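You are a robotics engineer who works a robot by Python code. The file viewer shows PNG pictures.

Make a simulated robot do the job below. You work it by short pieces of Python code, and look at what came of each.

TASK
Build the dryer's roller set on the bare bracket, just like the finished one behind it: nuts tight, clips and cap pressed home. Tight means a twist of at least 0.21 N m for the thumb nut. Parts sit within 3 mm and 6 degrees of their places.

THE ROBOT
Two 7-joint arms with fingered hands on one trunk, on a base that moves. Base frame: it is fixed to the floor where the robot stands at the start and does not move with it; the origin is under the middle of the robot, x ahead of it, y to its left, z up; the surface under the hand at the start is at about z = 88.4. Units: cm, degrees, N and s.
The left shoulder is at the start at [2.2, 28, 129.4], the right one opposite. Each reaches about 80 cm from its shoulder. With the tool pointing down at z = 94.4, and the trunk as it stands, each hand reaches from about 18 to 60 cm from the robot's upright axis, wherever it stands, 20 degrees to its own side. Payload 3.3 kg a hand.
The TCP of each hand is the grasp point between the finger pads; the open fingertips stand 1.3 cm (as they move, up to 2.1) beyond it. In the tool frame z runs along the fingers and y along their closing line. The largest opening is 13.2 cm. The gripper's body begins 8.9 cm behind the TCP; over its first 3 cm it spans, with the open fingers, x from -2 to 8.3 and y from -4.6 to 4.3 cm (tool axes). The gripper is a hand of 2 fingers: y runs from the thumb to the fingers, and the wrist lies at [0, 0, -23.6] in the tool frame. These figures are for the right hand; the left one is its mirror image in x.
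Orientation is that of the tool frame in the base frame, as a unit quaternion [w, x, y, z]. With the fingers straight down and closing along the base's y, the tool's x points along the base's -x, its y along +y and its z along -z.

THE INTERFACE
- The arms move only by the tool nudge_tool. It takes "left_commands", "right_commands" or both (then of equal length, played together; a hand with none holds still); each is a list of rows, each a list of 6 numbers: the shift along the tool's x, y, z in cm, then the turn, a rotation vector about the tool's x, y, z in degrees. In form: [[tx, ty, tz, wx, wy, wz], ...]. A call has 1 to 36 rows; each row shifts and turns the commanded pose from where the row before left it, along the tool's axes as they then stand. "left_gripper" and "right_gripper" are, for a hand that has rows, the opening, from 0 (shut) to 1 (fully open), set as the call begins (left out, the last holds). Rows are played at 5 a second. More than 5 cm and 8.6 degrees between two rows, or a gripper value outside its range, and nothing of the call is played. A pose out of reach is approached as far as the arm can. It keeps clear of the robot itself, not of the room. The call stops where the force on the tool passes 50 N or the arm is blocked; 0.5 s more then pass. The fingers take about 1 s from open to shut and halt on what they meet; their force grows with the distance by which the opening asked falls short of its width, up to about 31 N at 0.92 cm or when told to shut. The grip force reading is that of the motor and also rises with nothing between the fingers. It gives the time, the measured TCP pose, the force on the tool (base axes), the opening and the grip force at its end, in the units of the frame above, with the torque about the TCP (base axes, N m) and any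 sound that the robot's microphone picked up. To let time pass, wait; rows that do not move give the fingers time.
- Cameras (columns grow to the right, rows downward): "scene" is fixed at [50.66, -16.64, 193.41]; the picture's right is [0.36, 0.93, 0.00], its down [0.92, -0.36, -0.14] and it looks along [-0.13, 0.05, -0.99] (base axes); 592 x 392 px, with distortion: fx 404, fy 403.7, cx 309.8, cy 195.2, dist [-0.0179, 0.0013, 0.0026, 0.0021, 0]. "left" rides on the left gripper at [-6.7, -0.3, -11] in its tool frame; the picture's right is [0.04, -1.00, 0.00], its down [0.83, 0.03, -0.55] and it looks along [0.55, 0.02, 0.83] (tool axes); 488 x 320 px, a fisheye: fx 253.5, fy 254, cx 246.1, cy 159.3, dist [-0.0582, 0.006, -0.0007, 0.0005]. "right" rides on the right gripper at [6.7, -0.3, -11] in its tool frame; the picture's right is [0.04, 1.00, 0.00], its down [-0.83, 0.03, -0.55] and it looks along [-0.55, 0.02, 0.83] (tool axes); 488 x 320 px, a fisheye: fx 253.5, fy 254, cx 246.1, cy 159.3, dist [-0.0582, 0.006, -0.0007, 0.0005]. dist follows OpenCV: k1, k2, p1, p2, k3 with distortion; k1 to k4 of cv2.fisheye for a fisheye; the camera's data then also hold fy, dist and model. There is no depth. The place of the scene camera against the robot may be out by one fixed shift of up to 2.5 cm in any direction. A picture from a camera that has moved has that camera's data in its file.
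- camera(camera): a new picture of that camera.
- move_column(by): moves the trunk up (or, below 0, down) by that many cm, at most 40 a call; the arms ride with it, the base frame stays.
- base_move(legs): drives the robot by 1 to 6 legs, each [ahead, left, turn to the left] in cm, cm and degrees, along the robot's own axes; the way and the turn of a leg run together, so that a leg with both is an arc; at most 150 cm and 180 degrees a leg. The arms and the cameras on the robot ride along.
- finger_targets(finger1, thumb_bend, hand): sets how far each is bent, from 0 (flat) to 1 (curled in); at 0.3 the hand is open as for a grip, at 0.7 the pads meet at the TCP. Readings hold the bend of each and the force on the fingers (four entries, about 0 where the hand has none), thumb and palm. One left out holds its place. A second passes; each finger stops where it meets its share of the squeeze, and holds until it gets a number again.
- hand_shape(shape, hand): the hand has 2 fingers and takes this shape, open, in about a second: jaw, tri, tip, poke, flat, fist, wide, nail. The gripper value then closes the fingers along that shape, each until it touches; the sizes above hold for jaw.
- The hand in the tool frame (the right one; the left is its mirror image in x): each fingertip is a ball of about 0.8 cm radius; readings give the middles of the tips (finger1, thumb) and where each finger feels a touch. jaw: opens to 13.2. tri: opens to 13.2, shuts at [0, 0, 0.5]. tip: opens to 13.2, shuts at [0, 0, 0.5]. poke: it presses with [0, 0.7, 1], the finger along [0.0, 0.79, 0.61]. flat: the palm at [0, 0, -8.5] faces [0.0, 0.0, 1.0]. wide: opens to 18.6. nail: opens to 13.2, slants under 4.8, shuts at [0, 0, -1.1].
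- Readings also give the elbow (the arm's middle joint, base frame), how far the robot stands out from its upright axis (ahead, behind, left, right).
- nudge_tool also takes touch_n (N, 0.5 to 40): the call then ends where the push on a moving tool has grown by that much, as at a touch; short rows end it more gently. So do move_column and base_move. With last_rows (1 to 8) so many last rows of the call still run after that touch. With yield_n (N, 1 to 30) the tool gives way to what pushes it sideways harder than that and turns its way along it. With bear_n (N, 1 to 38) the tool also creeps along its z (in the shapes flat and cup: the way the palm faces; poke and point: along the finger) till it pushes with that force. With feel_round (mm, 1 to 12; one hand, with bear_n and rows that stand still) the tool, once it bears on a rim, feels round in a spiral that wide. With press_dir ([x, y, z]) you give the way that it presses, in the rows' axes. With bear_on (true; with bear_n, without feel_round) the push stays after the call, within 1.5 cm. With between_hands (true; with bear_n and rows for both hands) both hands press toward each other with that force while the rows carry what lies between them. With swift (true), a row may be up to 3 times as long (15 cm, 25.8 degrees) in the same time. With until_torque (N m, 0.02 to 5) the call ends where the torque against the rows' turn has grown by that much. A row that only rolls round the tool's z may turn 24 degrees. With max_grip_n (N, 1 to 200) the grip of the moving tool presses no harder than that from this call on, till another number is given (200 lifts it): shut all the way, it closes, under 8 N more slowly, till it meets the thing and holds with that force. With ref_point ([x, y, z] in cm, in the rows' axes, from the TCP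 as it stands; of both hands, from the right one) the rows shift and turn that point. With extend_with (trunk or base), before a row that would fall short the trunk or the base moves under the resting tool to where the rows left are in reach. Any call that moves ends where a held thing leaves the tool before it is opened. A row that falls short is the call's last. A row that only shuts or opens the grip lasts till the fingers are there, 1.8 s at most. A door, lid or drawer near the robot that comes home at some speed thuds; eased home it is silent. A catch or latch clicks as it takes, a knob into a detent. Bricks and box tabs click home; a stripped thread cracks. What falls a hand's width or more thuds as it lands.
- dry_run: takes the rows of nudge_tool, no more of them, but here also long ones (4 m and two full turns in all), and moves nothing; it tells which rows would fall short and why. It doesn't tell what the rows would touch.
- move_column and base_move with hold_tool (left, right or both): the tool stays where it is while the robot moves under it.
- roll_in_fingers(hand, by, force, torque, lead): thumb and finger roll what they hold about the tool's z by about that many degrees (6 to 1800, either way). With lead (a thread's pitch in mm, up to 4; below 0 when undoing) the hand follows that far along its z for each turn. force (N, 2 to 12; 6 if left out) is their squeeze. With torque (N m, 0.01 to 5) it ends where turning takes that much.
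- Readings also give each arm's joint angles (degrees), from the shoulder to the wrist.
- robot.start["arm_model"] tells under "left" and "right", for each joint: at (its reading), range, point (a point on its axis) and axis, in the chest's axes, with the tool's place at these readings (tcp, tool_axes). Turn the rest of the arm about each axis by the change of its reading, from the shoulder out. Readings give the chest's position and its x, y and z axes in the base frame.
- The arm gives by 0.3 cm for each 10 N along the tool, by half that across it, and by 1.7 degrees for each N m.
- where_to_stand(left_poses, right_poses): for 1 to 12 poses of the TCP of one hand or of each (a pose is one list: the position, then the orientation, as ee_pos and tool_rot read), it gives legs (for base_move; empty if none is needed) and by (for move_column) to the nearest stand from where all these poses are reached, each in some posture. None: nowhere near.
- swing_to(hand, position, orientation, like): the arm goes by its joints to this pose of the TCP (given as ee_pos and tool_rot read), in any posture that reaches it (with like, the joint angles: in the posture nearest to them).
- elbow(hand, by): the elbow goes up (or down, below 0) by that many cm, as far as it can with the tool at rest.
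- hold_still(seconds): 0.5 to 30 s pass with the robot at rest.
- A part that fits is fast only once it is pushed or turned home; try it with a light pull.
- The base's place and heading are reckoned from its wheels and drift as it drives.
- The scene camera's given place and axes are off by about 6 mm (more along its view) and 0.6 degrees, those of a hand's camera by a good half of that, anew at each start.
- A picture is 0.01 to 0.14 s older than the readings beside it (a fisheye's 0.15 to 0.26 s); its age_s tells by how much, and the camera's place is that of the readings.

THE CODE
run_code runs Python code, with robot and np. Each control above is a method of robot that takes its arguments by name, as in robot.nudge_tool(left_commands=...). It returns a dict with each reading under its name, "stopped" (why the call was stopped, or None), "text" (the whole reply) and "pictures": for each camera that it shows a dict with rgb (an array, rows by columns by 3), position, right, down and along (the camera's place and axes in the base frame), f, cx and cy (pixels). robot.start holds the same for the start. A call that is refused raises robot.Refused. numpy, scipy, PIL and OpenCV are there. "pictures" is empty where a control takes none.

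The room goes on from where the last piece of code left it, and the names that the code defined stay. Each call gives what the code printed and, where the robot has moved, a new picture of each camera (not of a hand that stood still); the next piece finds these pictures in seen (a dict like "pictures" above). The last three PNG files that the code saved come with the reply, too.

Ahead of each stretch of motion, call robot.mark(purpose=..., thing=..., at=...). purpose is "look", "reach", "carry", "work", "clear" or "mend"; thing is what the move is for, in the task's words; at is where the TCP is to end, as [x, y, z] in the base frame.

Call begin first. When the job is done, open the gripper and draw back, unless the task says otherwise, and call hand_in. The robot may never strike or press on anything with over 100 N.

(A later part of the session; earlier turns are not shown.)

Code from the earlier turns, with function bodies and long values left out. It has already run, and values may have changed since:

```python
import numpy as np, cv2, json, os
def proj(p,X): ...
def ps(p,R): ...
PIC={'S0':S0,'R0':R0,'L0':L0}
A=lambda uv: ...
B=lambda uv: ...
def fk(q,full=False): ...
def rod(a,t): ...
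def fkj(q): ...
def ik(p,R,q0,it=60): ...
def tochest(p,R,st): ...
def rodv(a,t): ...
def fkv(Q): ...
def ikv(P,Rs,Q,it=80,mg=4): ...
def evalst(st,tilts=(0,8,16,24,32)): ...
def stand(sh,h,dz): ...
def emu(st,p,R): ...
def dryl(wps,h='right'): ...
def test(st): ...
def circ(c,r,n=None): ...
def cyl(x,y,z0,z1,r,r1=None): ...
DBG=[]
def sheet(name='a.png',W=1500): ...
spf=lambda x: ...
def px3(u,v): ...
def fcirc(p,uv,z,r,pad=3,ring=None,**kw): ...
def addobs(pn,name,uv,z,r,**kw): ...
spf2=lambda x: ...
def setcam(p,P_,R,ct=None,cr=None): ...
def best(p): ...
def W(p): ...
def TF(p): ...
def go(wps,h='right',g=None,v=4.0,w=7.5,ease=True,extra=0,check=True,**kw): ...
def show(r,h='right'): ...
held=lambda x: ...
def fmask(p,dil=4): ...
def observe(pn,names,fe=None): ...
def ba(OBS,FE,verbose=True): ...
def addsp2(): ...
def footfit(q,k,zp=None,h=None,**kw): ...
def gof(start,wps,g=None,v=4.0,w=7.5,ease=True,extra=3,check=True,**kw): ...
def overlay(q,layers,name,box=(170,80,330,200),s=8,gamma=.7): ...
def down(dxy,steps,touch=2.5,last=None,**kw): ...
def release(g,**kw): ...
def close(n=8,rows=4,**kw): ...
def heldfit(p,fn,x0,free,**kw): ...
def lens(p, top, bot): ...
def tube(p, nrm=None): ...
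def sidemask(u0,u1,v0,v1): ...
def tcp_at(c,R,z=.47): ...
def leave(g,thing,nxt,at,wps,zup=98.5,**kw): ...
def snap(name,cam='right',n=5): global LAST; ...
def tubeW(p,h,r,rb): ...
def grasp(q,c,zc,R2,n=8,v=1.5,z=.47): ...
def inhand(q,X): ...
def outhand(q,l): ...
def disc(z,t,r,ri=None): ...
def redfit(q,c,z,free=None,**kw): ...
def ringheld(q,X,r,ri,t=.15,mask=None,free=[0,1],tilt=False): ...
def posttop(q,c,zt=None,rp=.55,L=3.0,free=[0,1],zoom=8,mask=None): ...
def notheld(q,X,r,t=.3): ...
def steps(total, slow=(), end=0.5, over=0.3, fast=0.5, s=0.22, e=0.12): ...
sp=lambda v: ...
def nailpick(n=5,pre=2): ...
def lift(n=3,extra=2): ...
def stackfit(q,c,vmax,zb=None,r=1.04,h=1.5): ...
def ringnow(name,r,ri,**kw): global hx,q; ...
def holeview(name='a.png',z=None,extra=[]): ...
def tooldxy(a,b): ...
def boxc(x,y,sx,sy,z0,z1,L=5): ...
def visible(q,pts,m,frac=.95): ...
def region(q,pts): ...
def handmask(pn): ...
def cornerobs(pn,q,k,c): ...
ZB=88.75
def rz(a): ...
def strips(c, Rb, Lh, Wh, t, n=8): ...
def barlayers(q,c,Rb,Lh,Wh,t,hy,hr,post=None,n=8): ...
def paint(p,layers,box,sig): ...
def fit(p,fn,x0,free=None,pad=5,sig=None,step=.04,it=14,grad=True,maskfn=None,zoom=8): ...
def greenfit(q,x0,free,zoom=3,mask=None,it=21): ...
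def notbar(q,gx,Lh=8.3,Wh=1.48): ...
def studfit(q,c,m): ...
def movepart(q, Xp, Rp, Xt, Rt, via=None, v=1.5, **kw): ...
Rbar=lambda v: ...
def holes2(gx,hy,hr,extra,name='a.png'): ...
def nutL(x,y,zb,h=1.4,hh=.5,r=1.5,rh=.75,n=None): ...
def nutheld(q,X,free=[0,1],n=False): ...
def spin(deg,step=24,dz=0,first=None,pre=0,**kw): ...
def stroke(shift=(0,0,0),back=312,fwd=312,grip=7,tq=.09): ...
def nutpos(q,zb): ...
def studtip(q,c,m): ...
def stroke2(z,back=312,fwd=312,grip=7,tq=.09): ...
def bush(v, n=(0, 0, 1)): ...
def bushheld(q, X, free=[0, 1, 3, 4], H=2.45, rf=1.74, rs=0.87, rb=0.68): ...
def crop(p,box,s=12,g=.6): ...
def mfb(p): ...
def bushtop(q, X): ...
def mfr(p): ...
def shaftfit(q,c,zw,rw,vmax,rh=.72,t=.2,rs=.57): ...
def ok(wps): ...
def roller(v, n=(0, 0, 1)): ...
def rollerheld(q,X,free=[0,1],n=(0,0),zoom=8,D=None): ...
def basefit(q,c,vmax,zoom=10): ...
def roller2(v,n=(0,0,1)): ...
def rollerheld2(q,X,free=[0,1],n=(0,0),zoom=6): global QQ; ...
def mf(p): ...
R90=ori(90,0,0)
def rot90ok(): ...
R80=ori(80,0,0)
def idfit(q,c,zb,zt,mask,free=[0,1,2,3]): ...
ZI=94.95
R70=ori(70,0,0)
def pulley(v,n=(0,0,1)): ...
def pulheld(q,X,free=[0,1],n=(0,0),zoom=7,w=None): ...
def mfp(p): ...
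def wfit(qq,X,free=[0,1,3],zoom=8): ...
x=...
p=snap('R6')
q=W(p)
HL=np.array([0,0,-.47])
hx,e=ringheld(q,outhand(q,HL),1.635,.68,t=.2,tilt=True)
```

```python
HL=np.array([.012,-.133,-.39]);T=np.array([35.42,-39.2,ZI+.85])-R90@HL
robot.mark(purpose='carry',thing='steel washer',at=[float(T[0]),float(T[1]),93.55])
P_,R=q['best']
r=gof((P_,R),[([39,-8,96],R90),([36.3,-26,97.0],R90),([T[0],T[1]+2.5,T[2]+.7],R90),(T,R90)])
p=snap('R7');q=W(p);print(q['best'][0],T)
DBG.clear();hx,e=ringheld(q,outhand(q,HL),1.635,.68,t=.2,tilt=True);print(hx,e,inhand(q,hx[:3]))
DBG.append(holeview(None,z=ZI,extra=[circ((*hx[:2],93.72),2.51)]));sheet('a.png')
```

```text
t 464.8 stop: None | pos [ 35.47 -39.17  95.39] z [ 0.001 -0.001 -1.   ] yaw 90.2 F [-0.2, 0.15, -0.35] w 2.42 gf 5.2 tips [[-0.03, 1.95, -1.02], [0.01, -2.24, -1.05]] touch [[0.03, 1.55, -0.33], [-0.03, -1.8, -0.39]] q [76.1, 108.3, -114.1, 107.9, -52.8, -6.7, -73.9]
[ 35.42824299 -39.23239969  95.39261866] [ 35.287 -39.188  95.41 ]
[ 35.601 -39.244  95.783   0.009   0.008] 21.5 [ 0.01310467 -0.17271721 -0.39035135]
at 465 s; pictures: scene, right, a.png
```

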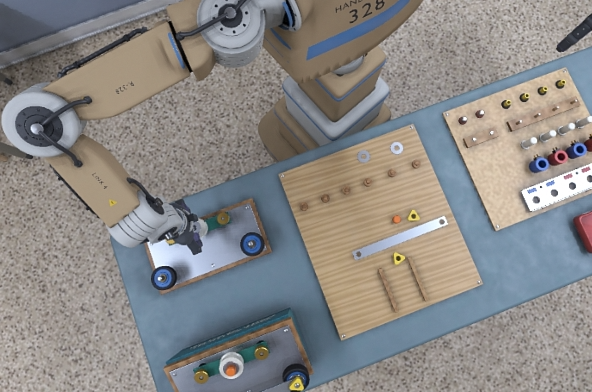

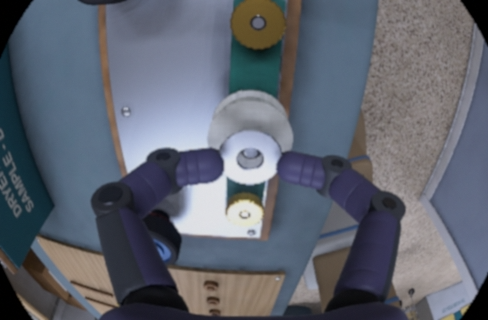

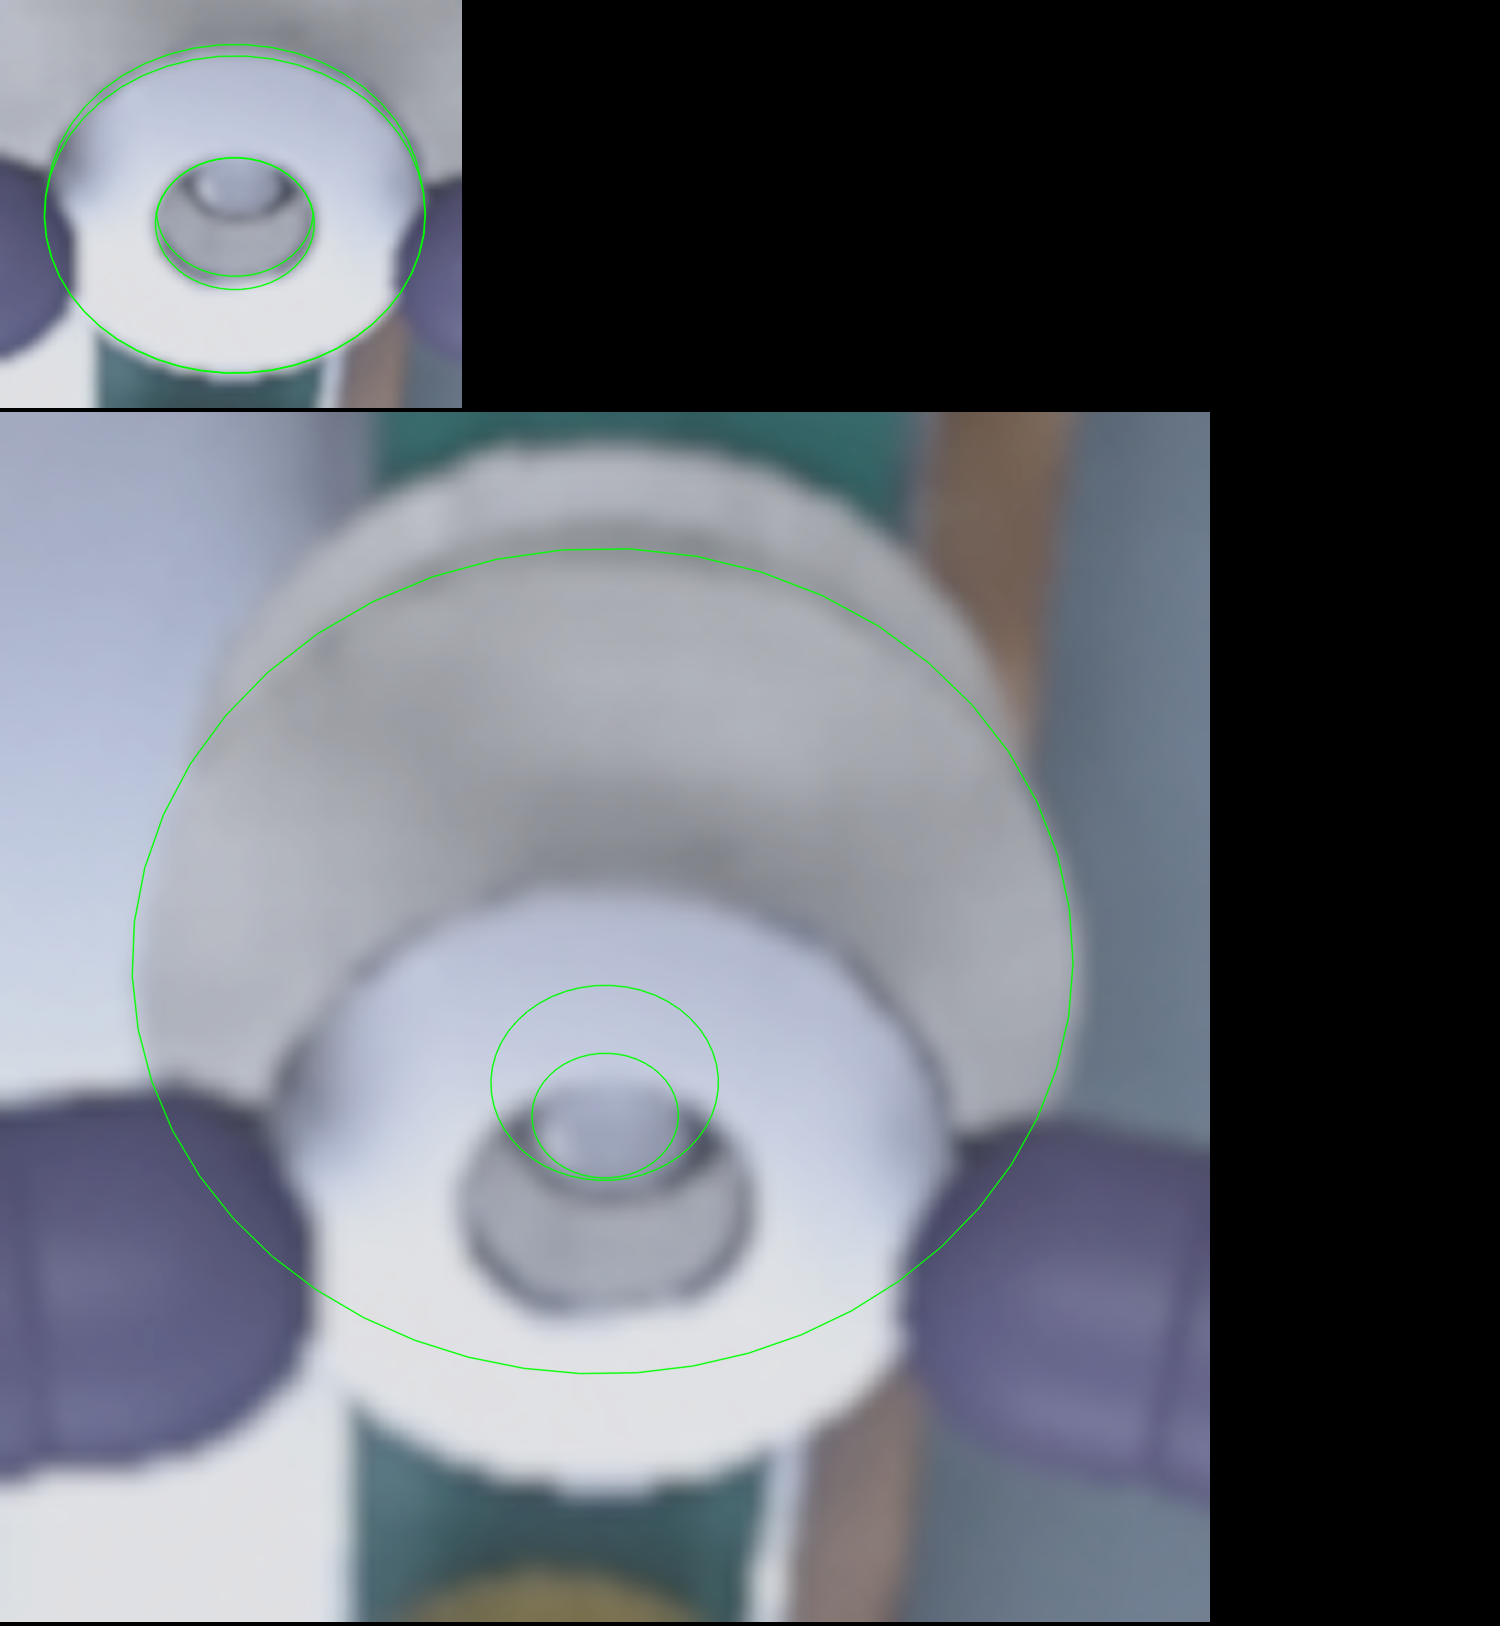

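```python
HL=inhand(q,hx[:3])
r=down((-.04,.03),[.2,.2]+steps(1.5,slow=[(0,.9)],s=.15),touch=2.4)
p=snap('R8');q=W(p);print(q['best'][0])
DBG.clear();hx,e=ringheld(q,outhand(q,HL),1.635,.68,t=.2,tilt=True);print(hx,e,inhand(q,hx[:3]));DBG.append(crop(p,(195,100,310,215),7,1));sheet('a.png')
```

```text
t 468.0 stop: stopped in row 14 (right hand): the force on the tool changed by as much as was asked; the commanded pose now lies on the row's line, as far along as the tool got | pos [ 35.32 -39.14  93.64] z [-0.001 -0.001 -1.   ] yaw 90.2 F [0.1, -0.5, 0.1] w 2.43 gf 4.9 tips [[0.05, 1.92, -1.07], [0.01, -2.24, -1.05]] touch [[0.03, 1.39, -0.36], [-0.03, -1.8, -0.39]] q [75.1, 105.7, -118.1, 105.7, -47.7, -6.9, -73.9]
   > stopped in row 14 (right hand): the force on the tool changed by as much as was asked; the commanded pose now lies on the row's line, as far along as the tool got
[ 35.37805296 -39.21411012  93.64401563]
[ 35.568 -39.249  94.034  -0.022   0.005] 51.0 [ 0.03705182 -0.18883694 -0.39032393]
at 468 s; pictures: scene, right, a.png
```

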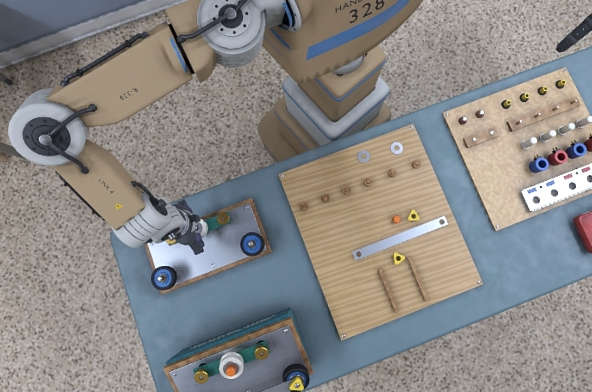

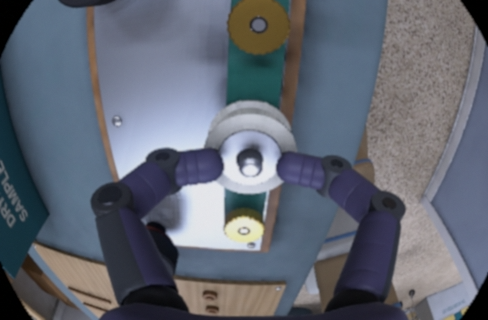

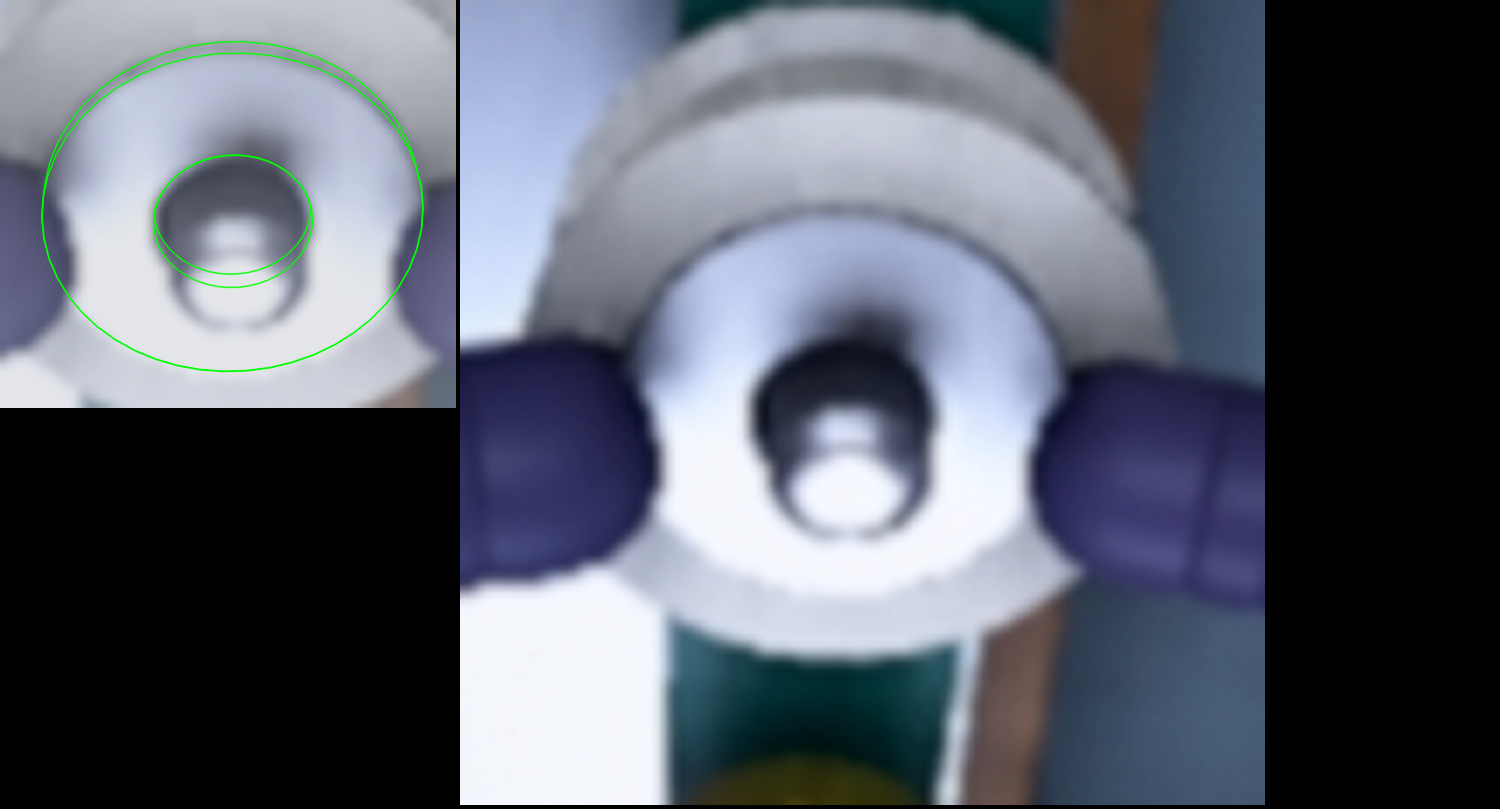

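```python
r=leave(3.8/13.2,'steel washer','orange cap',[51.6,8.3,88.75],[([40,-22,96.8],R80),([51.6,8.3,91.5],R70)],zup=96.6)
p=snap('T1');q=W(p);print(q['best'][0])
def cap(v,n=(0,0,1)):
    n=np.array(n,float);n/=np.linalg.norm(n);c=np.array(v[:3],float);H,r_,ch=v[3:6]
    return [np.vstack([circ(c,r_,n),circ(c+n*(H-ch),r_,n)]),np.vstack([circ(c+n*(H-ch),r_,n),circ(c+n*H,r_-ch,n)]),circ(c+n*H,r_-ch,n)]
DBG.clear()
for nm in('T1','P1','P2','Q1','M1'):
    qq=W(PIC[nm]);x,e=fit(qq,cap,[51.6,8.3,ZB,1.5,.95,.15],free=[0,1,3,4],pad=3,it=24,step=.04,zoom=12);print(nm,x,e)
sheet('a.png')
```

```text
t 469.4 stop: None | pos [ 35.33 -39.13  93.64] z [-0.001 -0.004 -1.   ] yaw 90.2 F [0.16, -0.06, 0.24] w 3.61 gf 0.1 tips [[-0.05, 2.68, -0.95], [-0.03, -2.87, -1.09]] touch None q [75.1, 105.7, -118.1, 105.7, -47.6, -6.9, -73.9]
t 473.8 stop: None | pos [51.74  8.3  91.63] z [ 0.006  0.002 -1.   ] yaw 69.9 F [-0.07, 0.15, 0.13] w 3.62 gf 0.1 tips [[-0.05, 2.68, -0.95], [-0.03, -2.87, -1.09]] touch None q [75.9, 15.0, -104.7, 66.9, -67.5, -6.1, 2.6]
[51.7438227   8.35789844 91.65225807]
T1 [51.619  8.262 88.75   1.485  0.914  0.15 ] 10.2
P1 [51.504  8.444 88.75   1.191  0.971  0.15 ] 10.3
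P2 [51.531  8.592 88.75   1.223  0.99   0.15 ] 30.6
Q1 [51.579  8.283 88.75   1.335  0.931  0.15 ] 24.5
M1 [51.631  8.296 88.75   1.331  0.921  0.15 ] 23.0
at 474 s; pictures: scene, right, a.png
```

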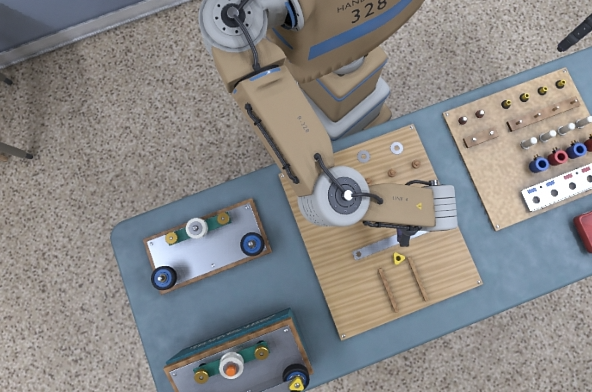

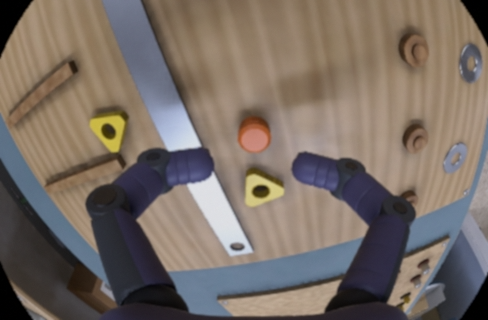

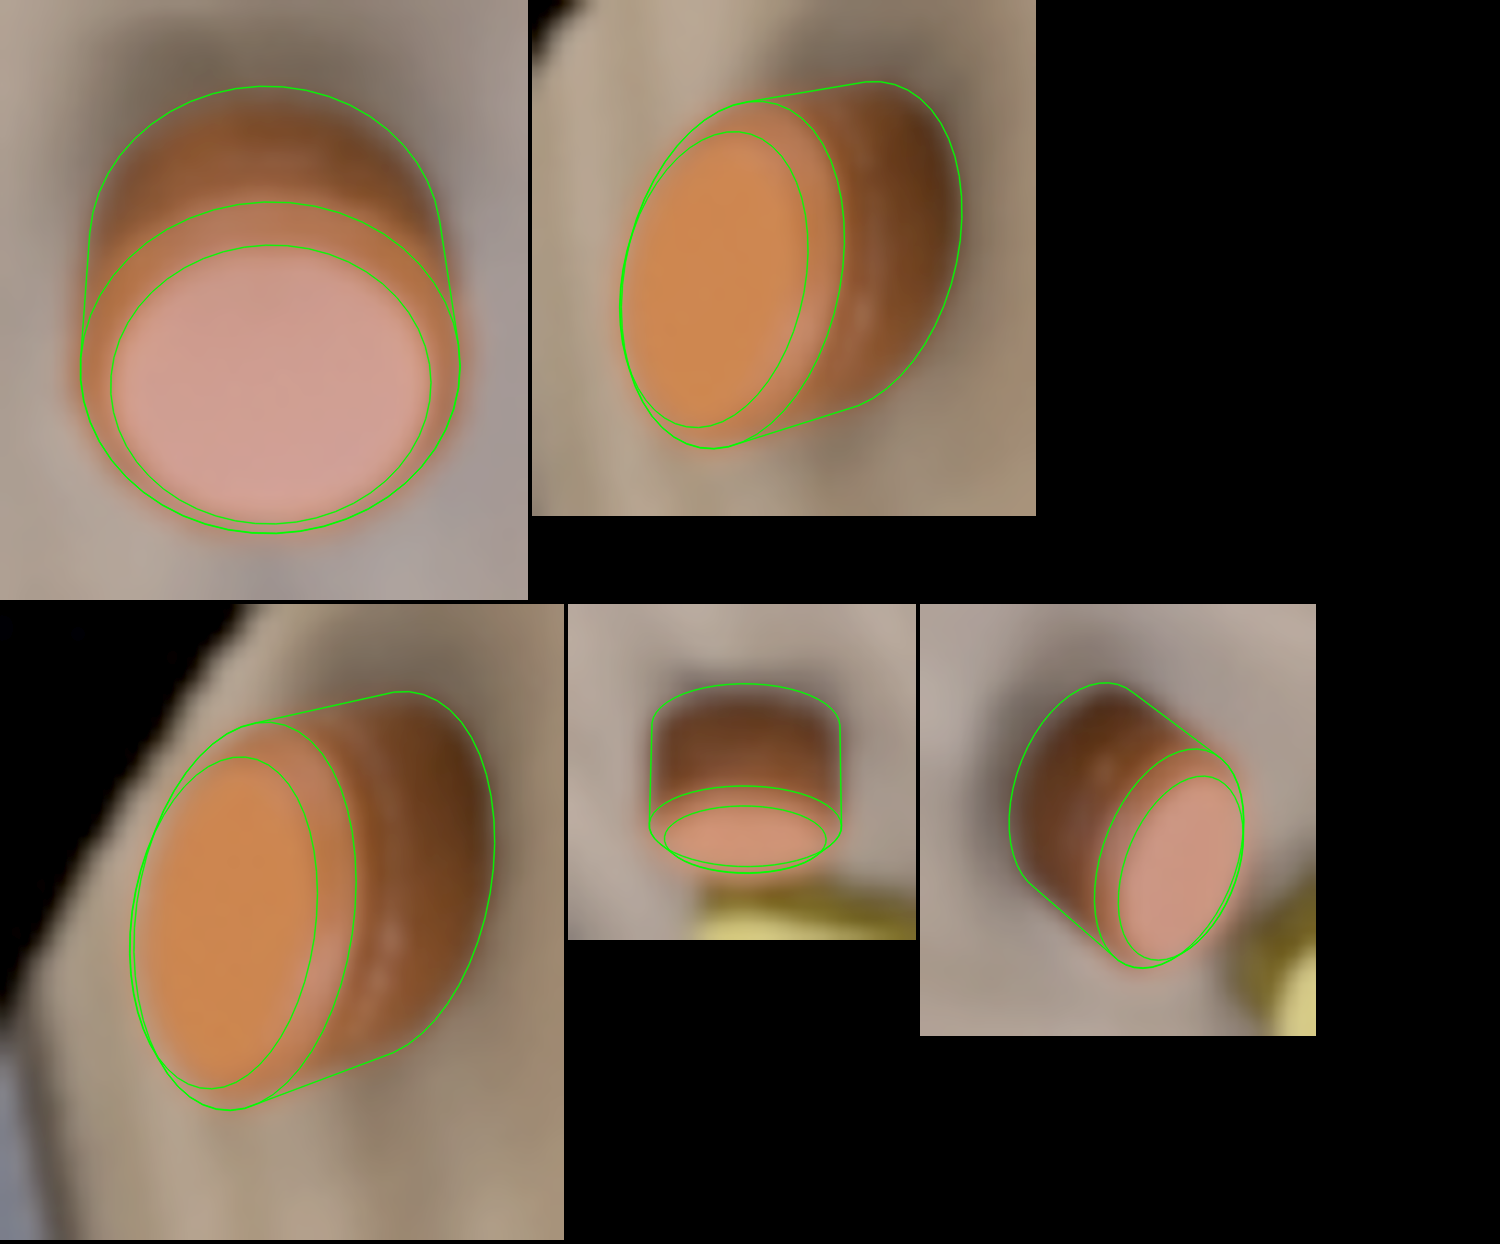

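```python
CP=[1.3,.95,.19]
q=W(PIC['T1']);DBG.clear();x,e=fit(q,cap,[51.62,8.3,ZB,*CP],free=[0,1],pad=3,it=18,step=.03,zoom=12);print(x,e)
r=gof(q['best'],[([x[0],x[1],89.1],R70)],g=3.0/13.2,v=1.3,extra=0)
r=down((0,0),[.2,.15,.1],touch=2.5)
p=snap('T2');q=W(p);print(q['best'][0])
x,e=fit(q,cap,[x[0],x[1],ZB,*CP],free=[0,1],pad=3,it=18,step=.03,zoom=12);print(x,e,inhand(q,x[:3]));sheet('a.png')
```

```text
[51.647  8.36  88.75   1.3    0.95   0.19 ] 10.4
t 474.9 stop: None | pos [51.62  8.32 89.03] z [-0.005  0.004 -1.   ] yaw 69.8 F [-0.5, -0.2, 0.4] w 2.98 gf 0.1 tips [[-0.02, 2.11, -1.19], [0.04, -2.33, -1.28]] touch None q [72.9, 13.1, -106.1, 61.3, -64.3, -5.3, -0.6]
t 476.0 stop: None | pos [51.67  8.29 88.57] z [-0.001  0.004 -1.   ] yaw 69.8 F [0.1, -0.1, -0.1] w 2.97 gf 0.0 tips [[0.03, 2.27, -1.12], [-0.02, -2.4, -1.19]] touch None q [72.4, 12.8, -106.4, 60.3, -63.7, -5.2, -1.2]
[51.62739359  8.29424657 88.57013722]
[51.573  8.279 88.75   1.3    0.95   0.19 ] 10.1 [ 0.03248295  0.0463288  -0.17983393]
at 476 s; pictures: scene, right, a.png
```

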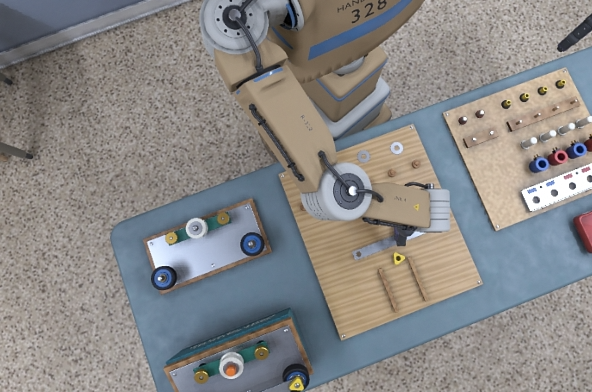

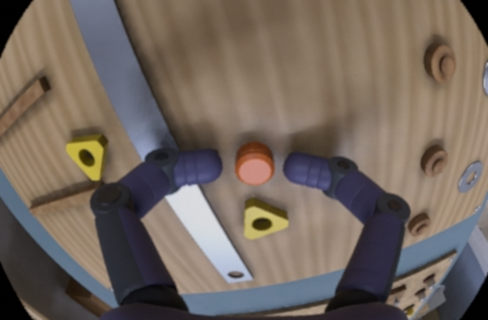

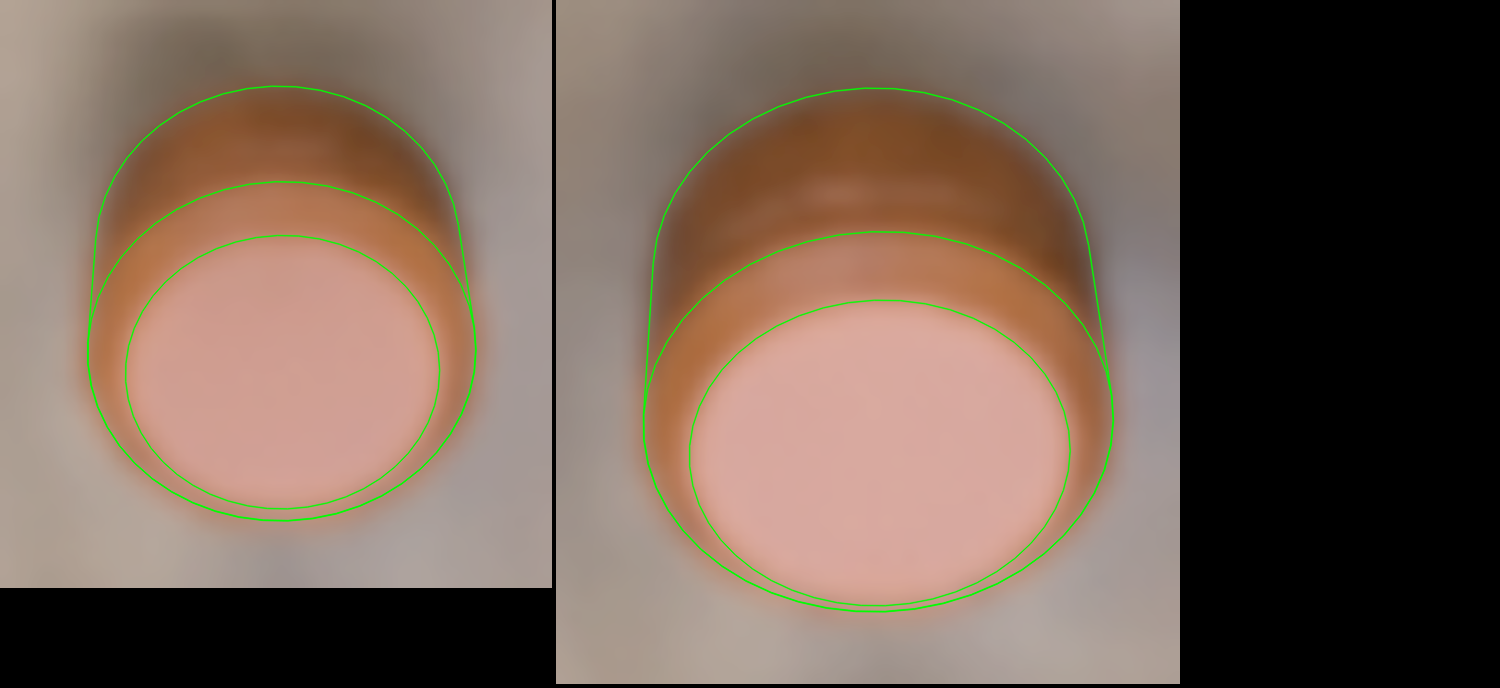

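```python
r=close(7,rows=3)
p=snap('T3');q2=q=W(p);print(q['best'][0])
def capheld(q,X,free=[0,1],zoom=12):
    def fn(v): return cap([v[0],v[1],v[2],*CP],(v[3],v[4],1))
    def mf(p):
        m=np.ones((320,488),bool);u=int(round(proj(p,np.array(X)+[0,0,1.3])[0][0]));m[144:190,:u-13]=False;m[146:190,u+14:]=False;return m
    return fit(q,fn,[*X,0,0],free=free,pad=3,it=21,step=[.03,.03,.03,.02,.02],zoom=zoom,maskfn=mf)
DBG.clear();x,e=capheld(q,[51.6,8.29,ZB],free=[0,1,3,4]);print(x,e,inhand(q,x[:3]));sheet('a.png')
```

```text
t 477.2 stop: None | pos [51.67  8.27 88.56] z [-0.001  0.004 -1.   ] yaw 69.8 F [0.15, -0.05, 0.23] w 1.67 gf 7.4 tips [[-0.05, 1.39, -1.22], [-0.06, -1.72, -1.23]] touch [[-0.03, 0.81, -1.11], [-0.14, -1.08, -1.24]] q [72.4, 12.8, -106.4, 60.3, -63.7, -5.2, -1.2]
[51.63247991  8.27427198 88.56016817]
[51.822  8.38  88.75   0.029 -0.002] 9.6 [-0.16520079 -0.14088962 -0.18971352]
at 477 s; pictures: scene, right, a.png
```

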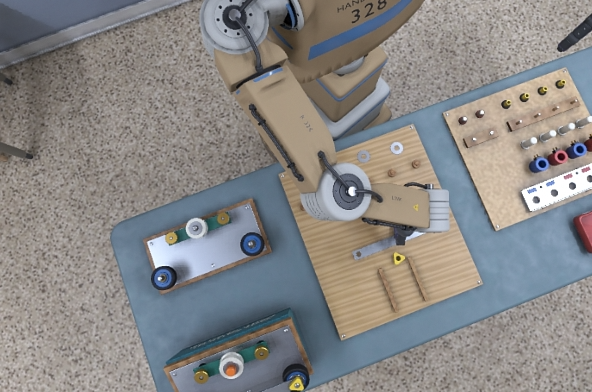

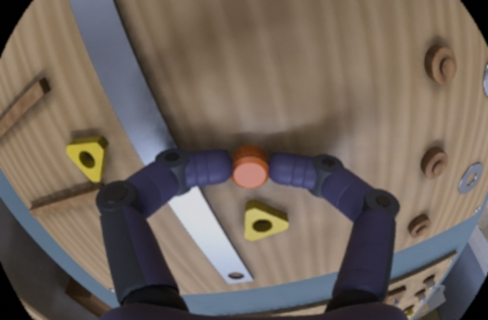

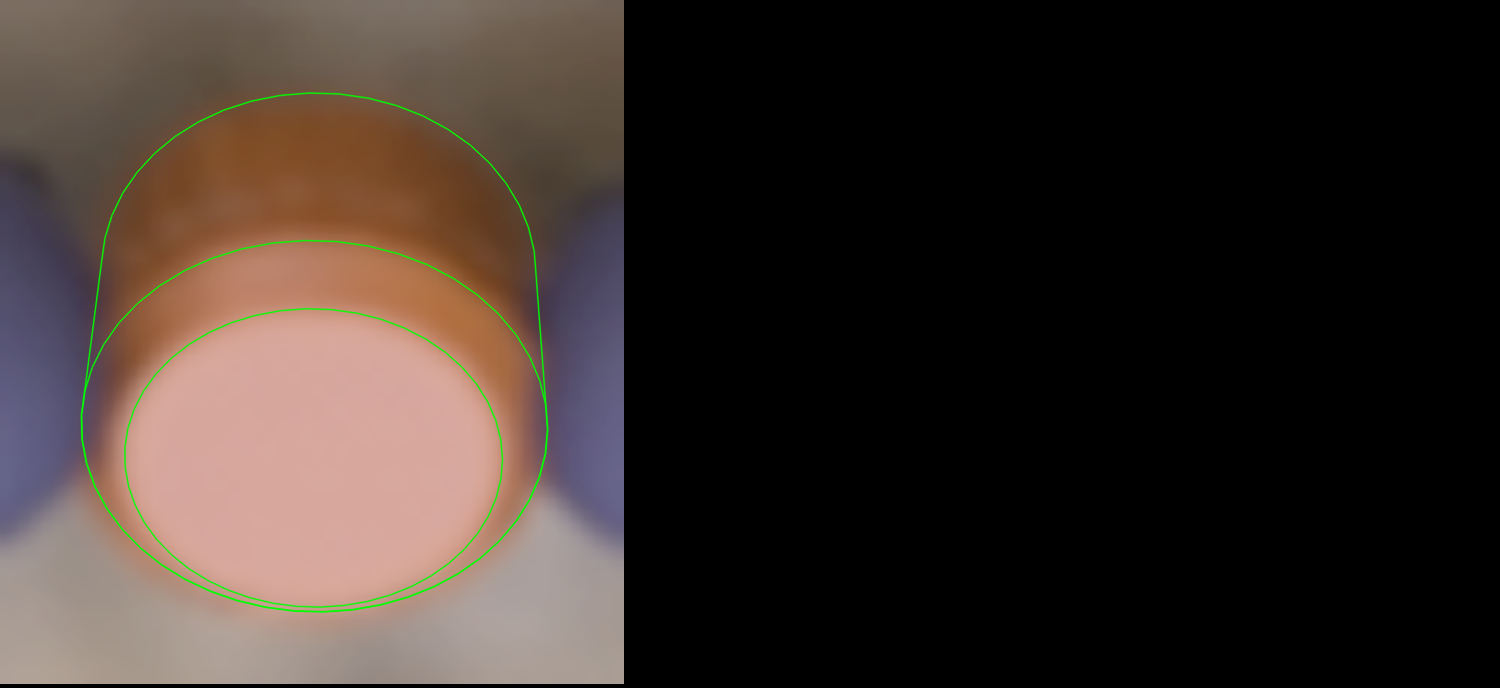

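```python
HL=inhand(q,np.array([51.81,8.34,88.8]));print(HL)
T=np.array([35.47,-39.2,ZI+.8])-R80@HL
robot.mark(purpose='carry',thing='orange cap',at=[float(T[0]),float(T[1]),93.8])
P_,R=q['best']
r=gof((P_,R),[(P_+[0,0,2.0],R),([47,-4,96.3],R70),([37.5,-27,97.2],R80),([T[0]+.3,T[1]+2.5,T[2]+.7],R80),(T,R80)])
p=snap('T4');q3=q=W(p);print(q['best'][0],T)
DBG.clear();hx,e=capheld(q,outhand(q,HL),free=[0,1,3,4]);print(hx,e,inhand(q,hx[:3]))
x_,e=capheld(q,outhand(q,HL),free=[0,1,2,3,4]);print(x_,e,inhand(q,x_[:3]));DBG.pop()
DBG.append(overlay(q,[circ((*hx[:2],93.75),2.51),circ((*hx[:2],93.97),1.635),cyl(*hx[:2],93.97,ZI-.25,.56)],None,box=(200,85,305,190),s=10))
sheet('a.png')
```

```text
[-0.12367797 -0.14326926 -0.23985525]
t 481.5 stop: None | pos [ 35.5  -39.3   95.73] z [-0.002 -0.001 -1.   ] yaw 79.7 F [-0.12, 0.09, 0.06] w 1.48 gf 4.0 tips [[-0.01, 1.5, -1.08], [-0.04, -1.72, -1.15]] touch [[-0.13, 0.87, -1.02], [-0.05, -1.11, -1.02]] q [75.1, 108.9, -111.8, 108.5, -54.2, -6.2, -63.3]
[ 35.41534115 -39.23406029  95.78302665] [ 35.30743086 -39.29692058  95.51014475]
[ 35.602 -39.109  96.022  -0.052  -0.   ] 31.5 [-0.15566899 -0.1611344  -0.23956781]
[ 35.611 -38.962  95.851  -0.046  -0.019] 27.8 [-0.3022499  -0.14433136 -0.06879694]
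at 482 s; pictures: scene, right, a.png
```

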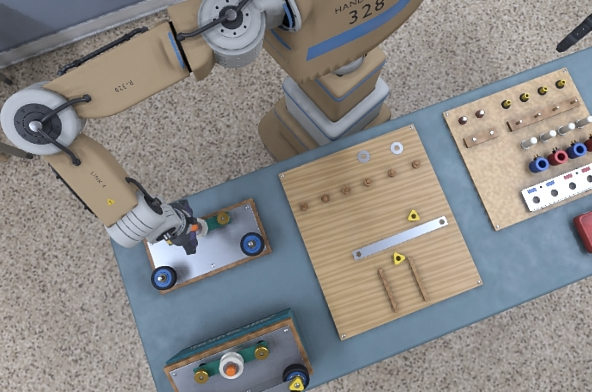

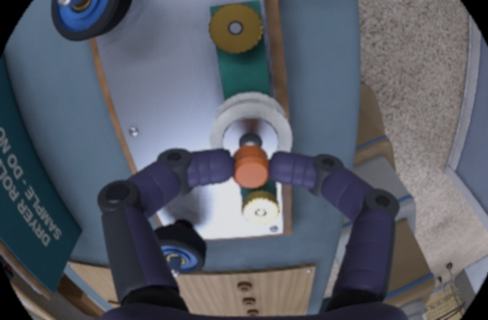

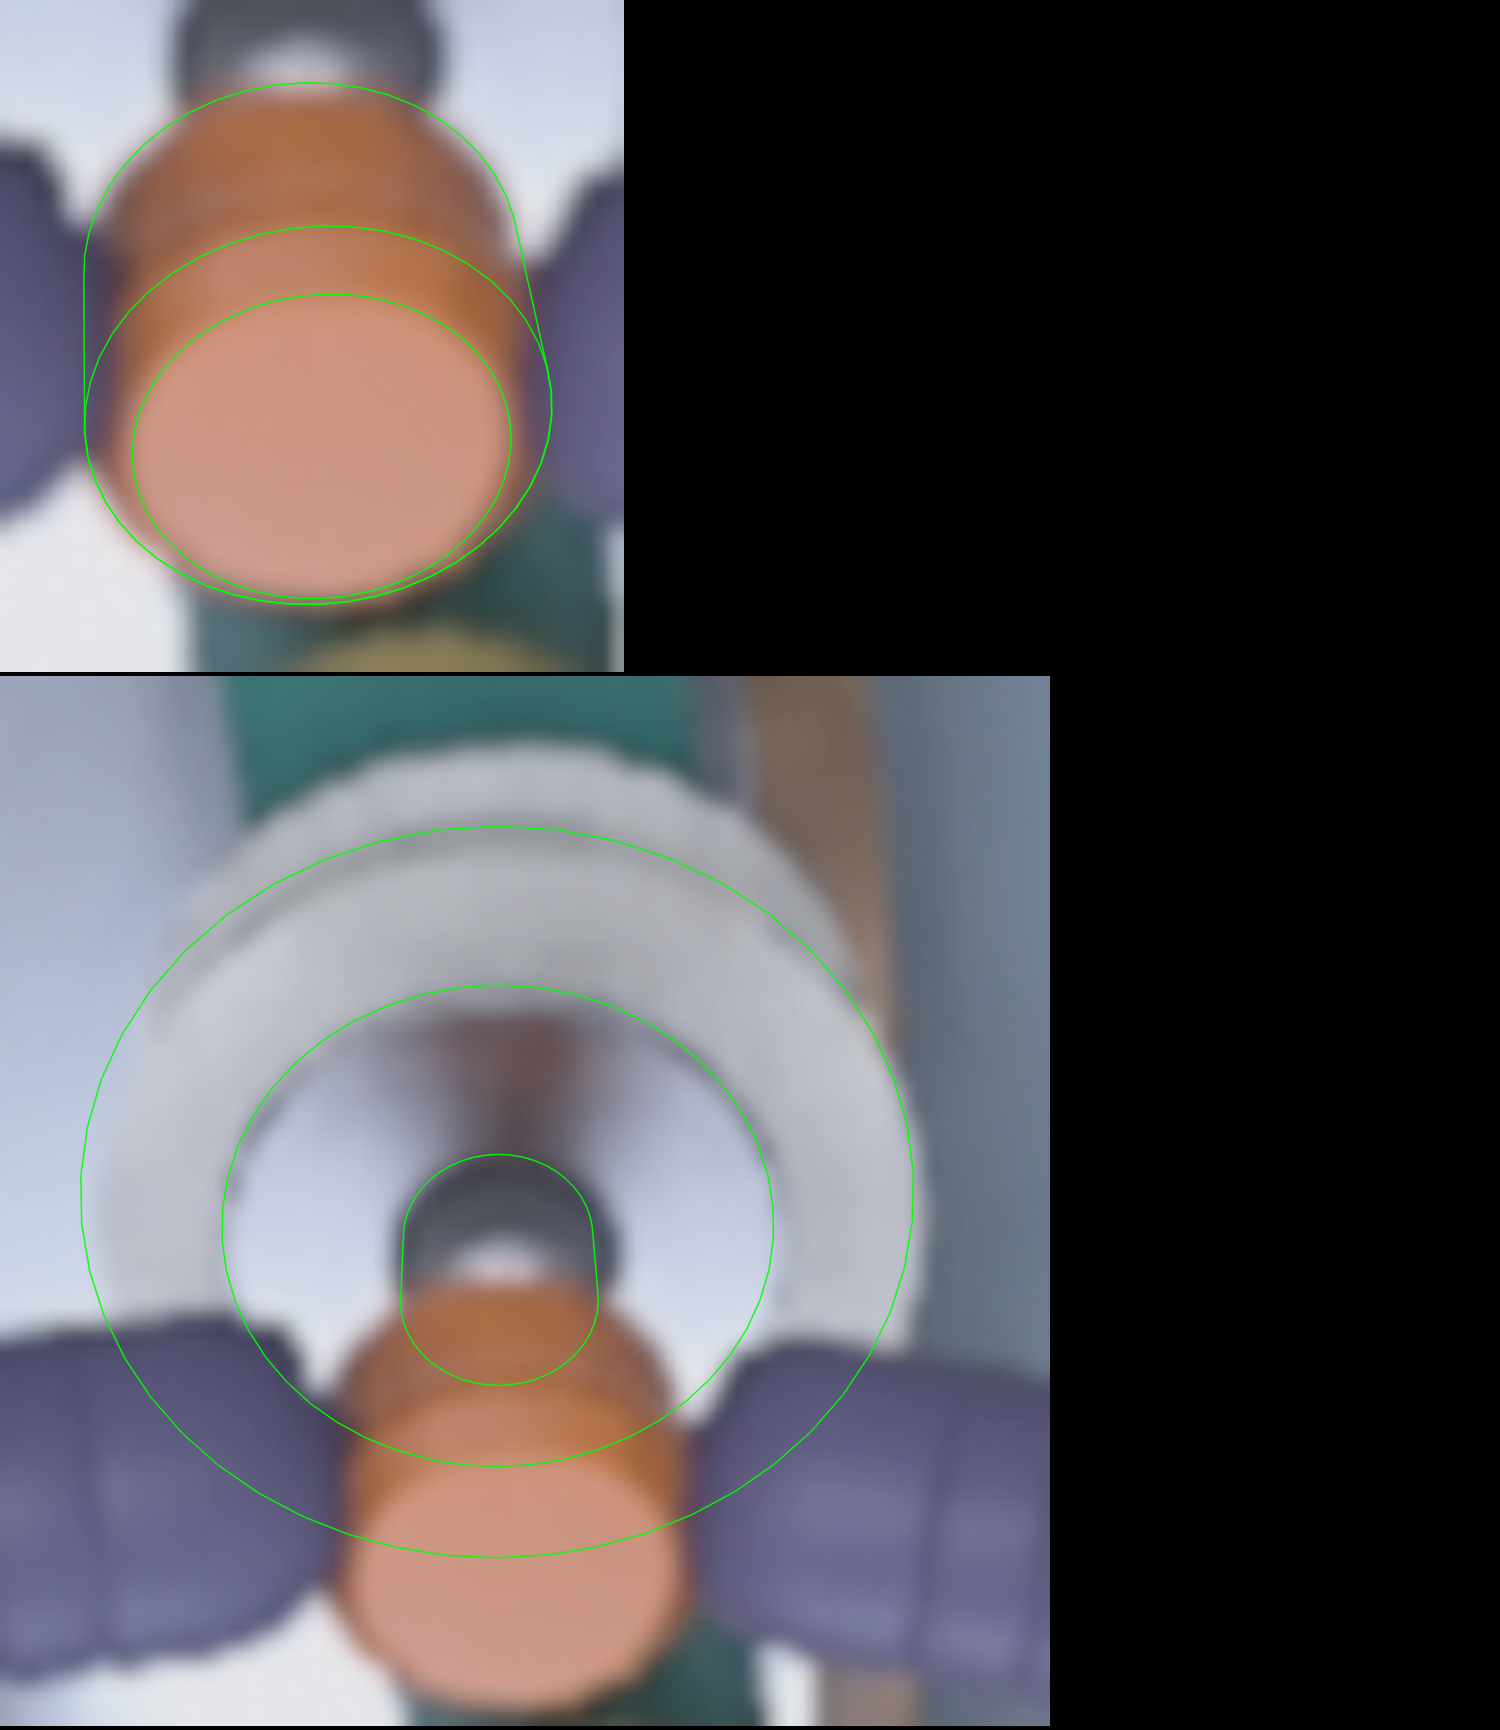

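```python
HL=inhand(q,np.array([35.605,-39.01,95.9]));print(HL)
r=down((-.04,-.03),[.3,.3]+steps(1.4,slow=[(0,1.4)],s=.15),touch=3.0)
p=snap('T5');q=W(p);print(q['best'][0],outhand(q,HL))
DBG.clear();hx,e=capheld(q,outhand(q,HL),free=[0,1,3,4]);print(hx,e,inhand(q,hx[:3]))
DBG.append(crop(p,(200,105,305,205),8,1));sheet('a.png')
```

```text
[-0.25385766 -0.14681845 -0.11771529]
t 484.9 stop: stopped in row 14 (right hand): the force on the tool changed by as much as was asked; the commanded pose now lies on the row's line, as far along as the tool got | pos [ 35.45 -39.17  93.77] z [-0.006  0.    -1.   ] yaw 80.2 F [0.2, 0.2, 0.1] w 1.22 gf 4.1 tips [[0.01, 1.3, -1.15], [0.0, -1.57, -1.2]] touch [[0.02, 1.08, -0.97], [-0.05, -1.08, -1.3]] q [74.0, 105.9, -116.4, 105.9, -48.4, -6.3, -64.0]
   > stopped in row 14 (right hand): the force on the tool changed by as much as was asked; the commanded pose now lies on the row's line, as far along as the tool got
[ 35.44080142 -39.17311495  93.76485281] [ 35.62887656 -38.94777614  93.88192725]
[ 35.676 -38.936  93.882  -0.099  -0.003] 9.9 [-0.27341739 -0.19127792 -0.11798738]
at 485 s; pictures: scene, right, a.png
```

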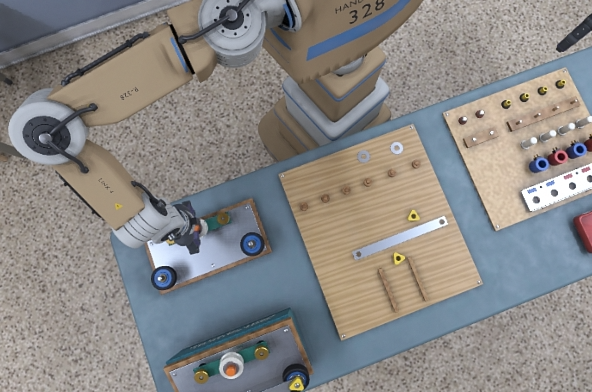

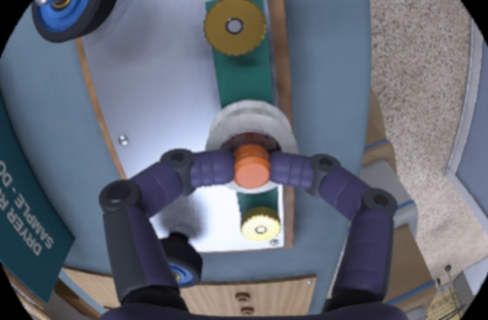

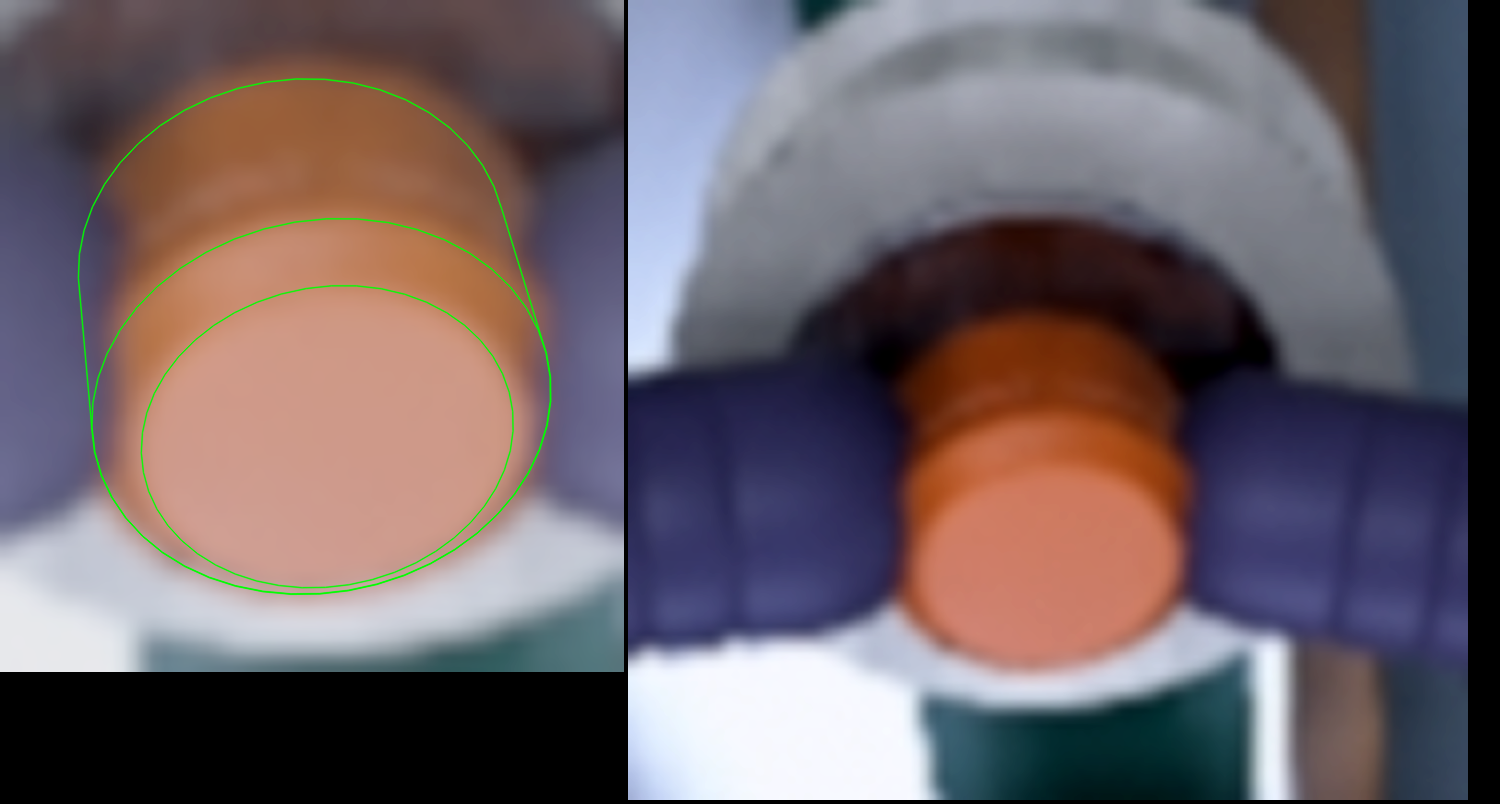

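```python
robot.mark(purpose='work',thing='orange cap',at=[35.6,-38.97,95.0])
release(2.6/13.2)
p=snap('T6');q=W(p)
def capon(q,c,z=93.97,zoom=12,mask=None):
    def fn(v): return [cyl(v[3],v[4],93.75,93.97,1.635)]+cap([v[0],v[1],v[2],*CP])
    return fit(q,fn,[*c,z,*c],pad=3,it=24,step=.025,zoom=zoom,maskfn=mask or (lambda p:fmask(p,2)))
DBG.clear();x,e=capon(q,(35.6,-38.97));print(x,e,inhand(q,x[:3]))
sheet('a.png')
```

```text
t 486.1 stop: None | pos [ 35.46 -39.19  93.77] z [-0.003  0.    -1.   ] yaw 80.2 F [-0.39, 0.02, 0.39] w 2.54 gf 0.0 tips [[0.05, 2.08, -1.15], [0.0, -2.05, -1.08]] touch [None, [0.07, -1.62, -0.29]] q [74.0, 106.0, -116.4, 105.9, -48.3, -6.3, -64.0]
   > heard: snap
[ 35.573 -39.338  94.288  35.649 -39.022] 32.6 [ 0.12738757 -0.13875845 -0.5281023 ]
at 486 s; pictures: scene, right, a.png
```

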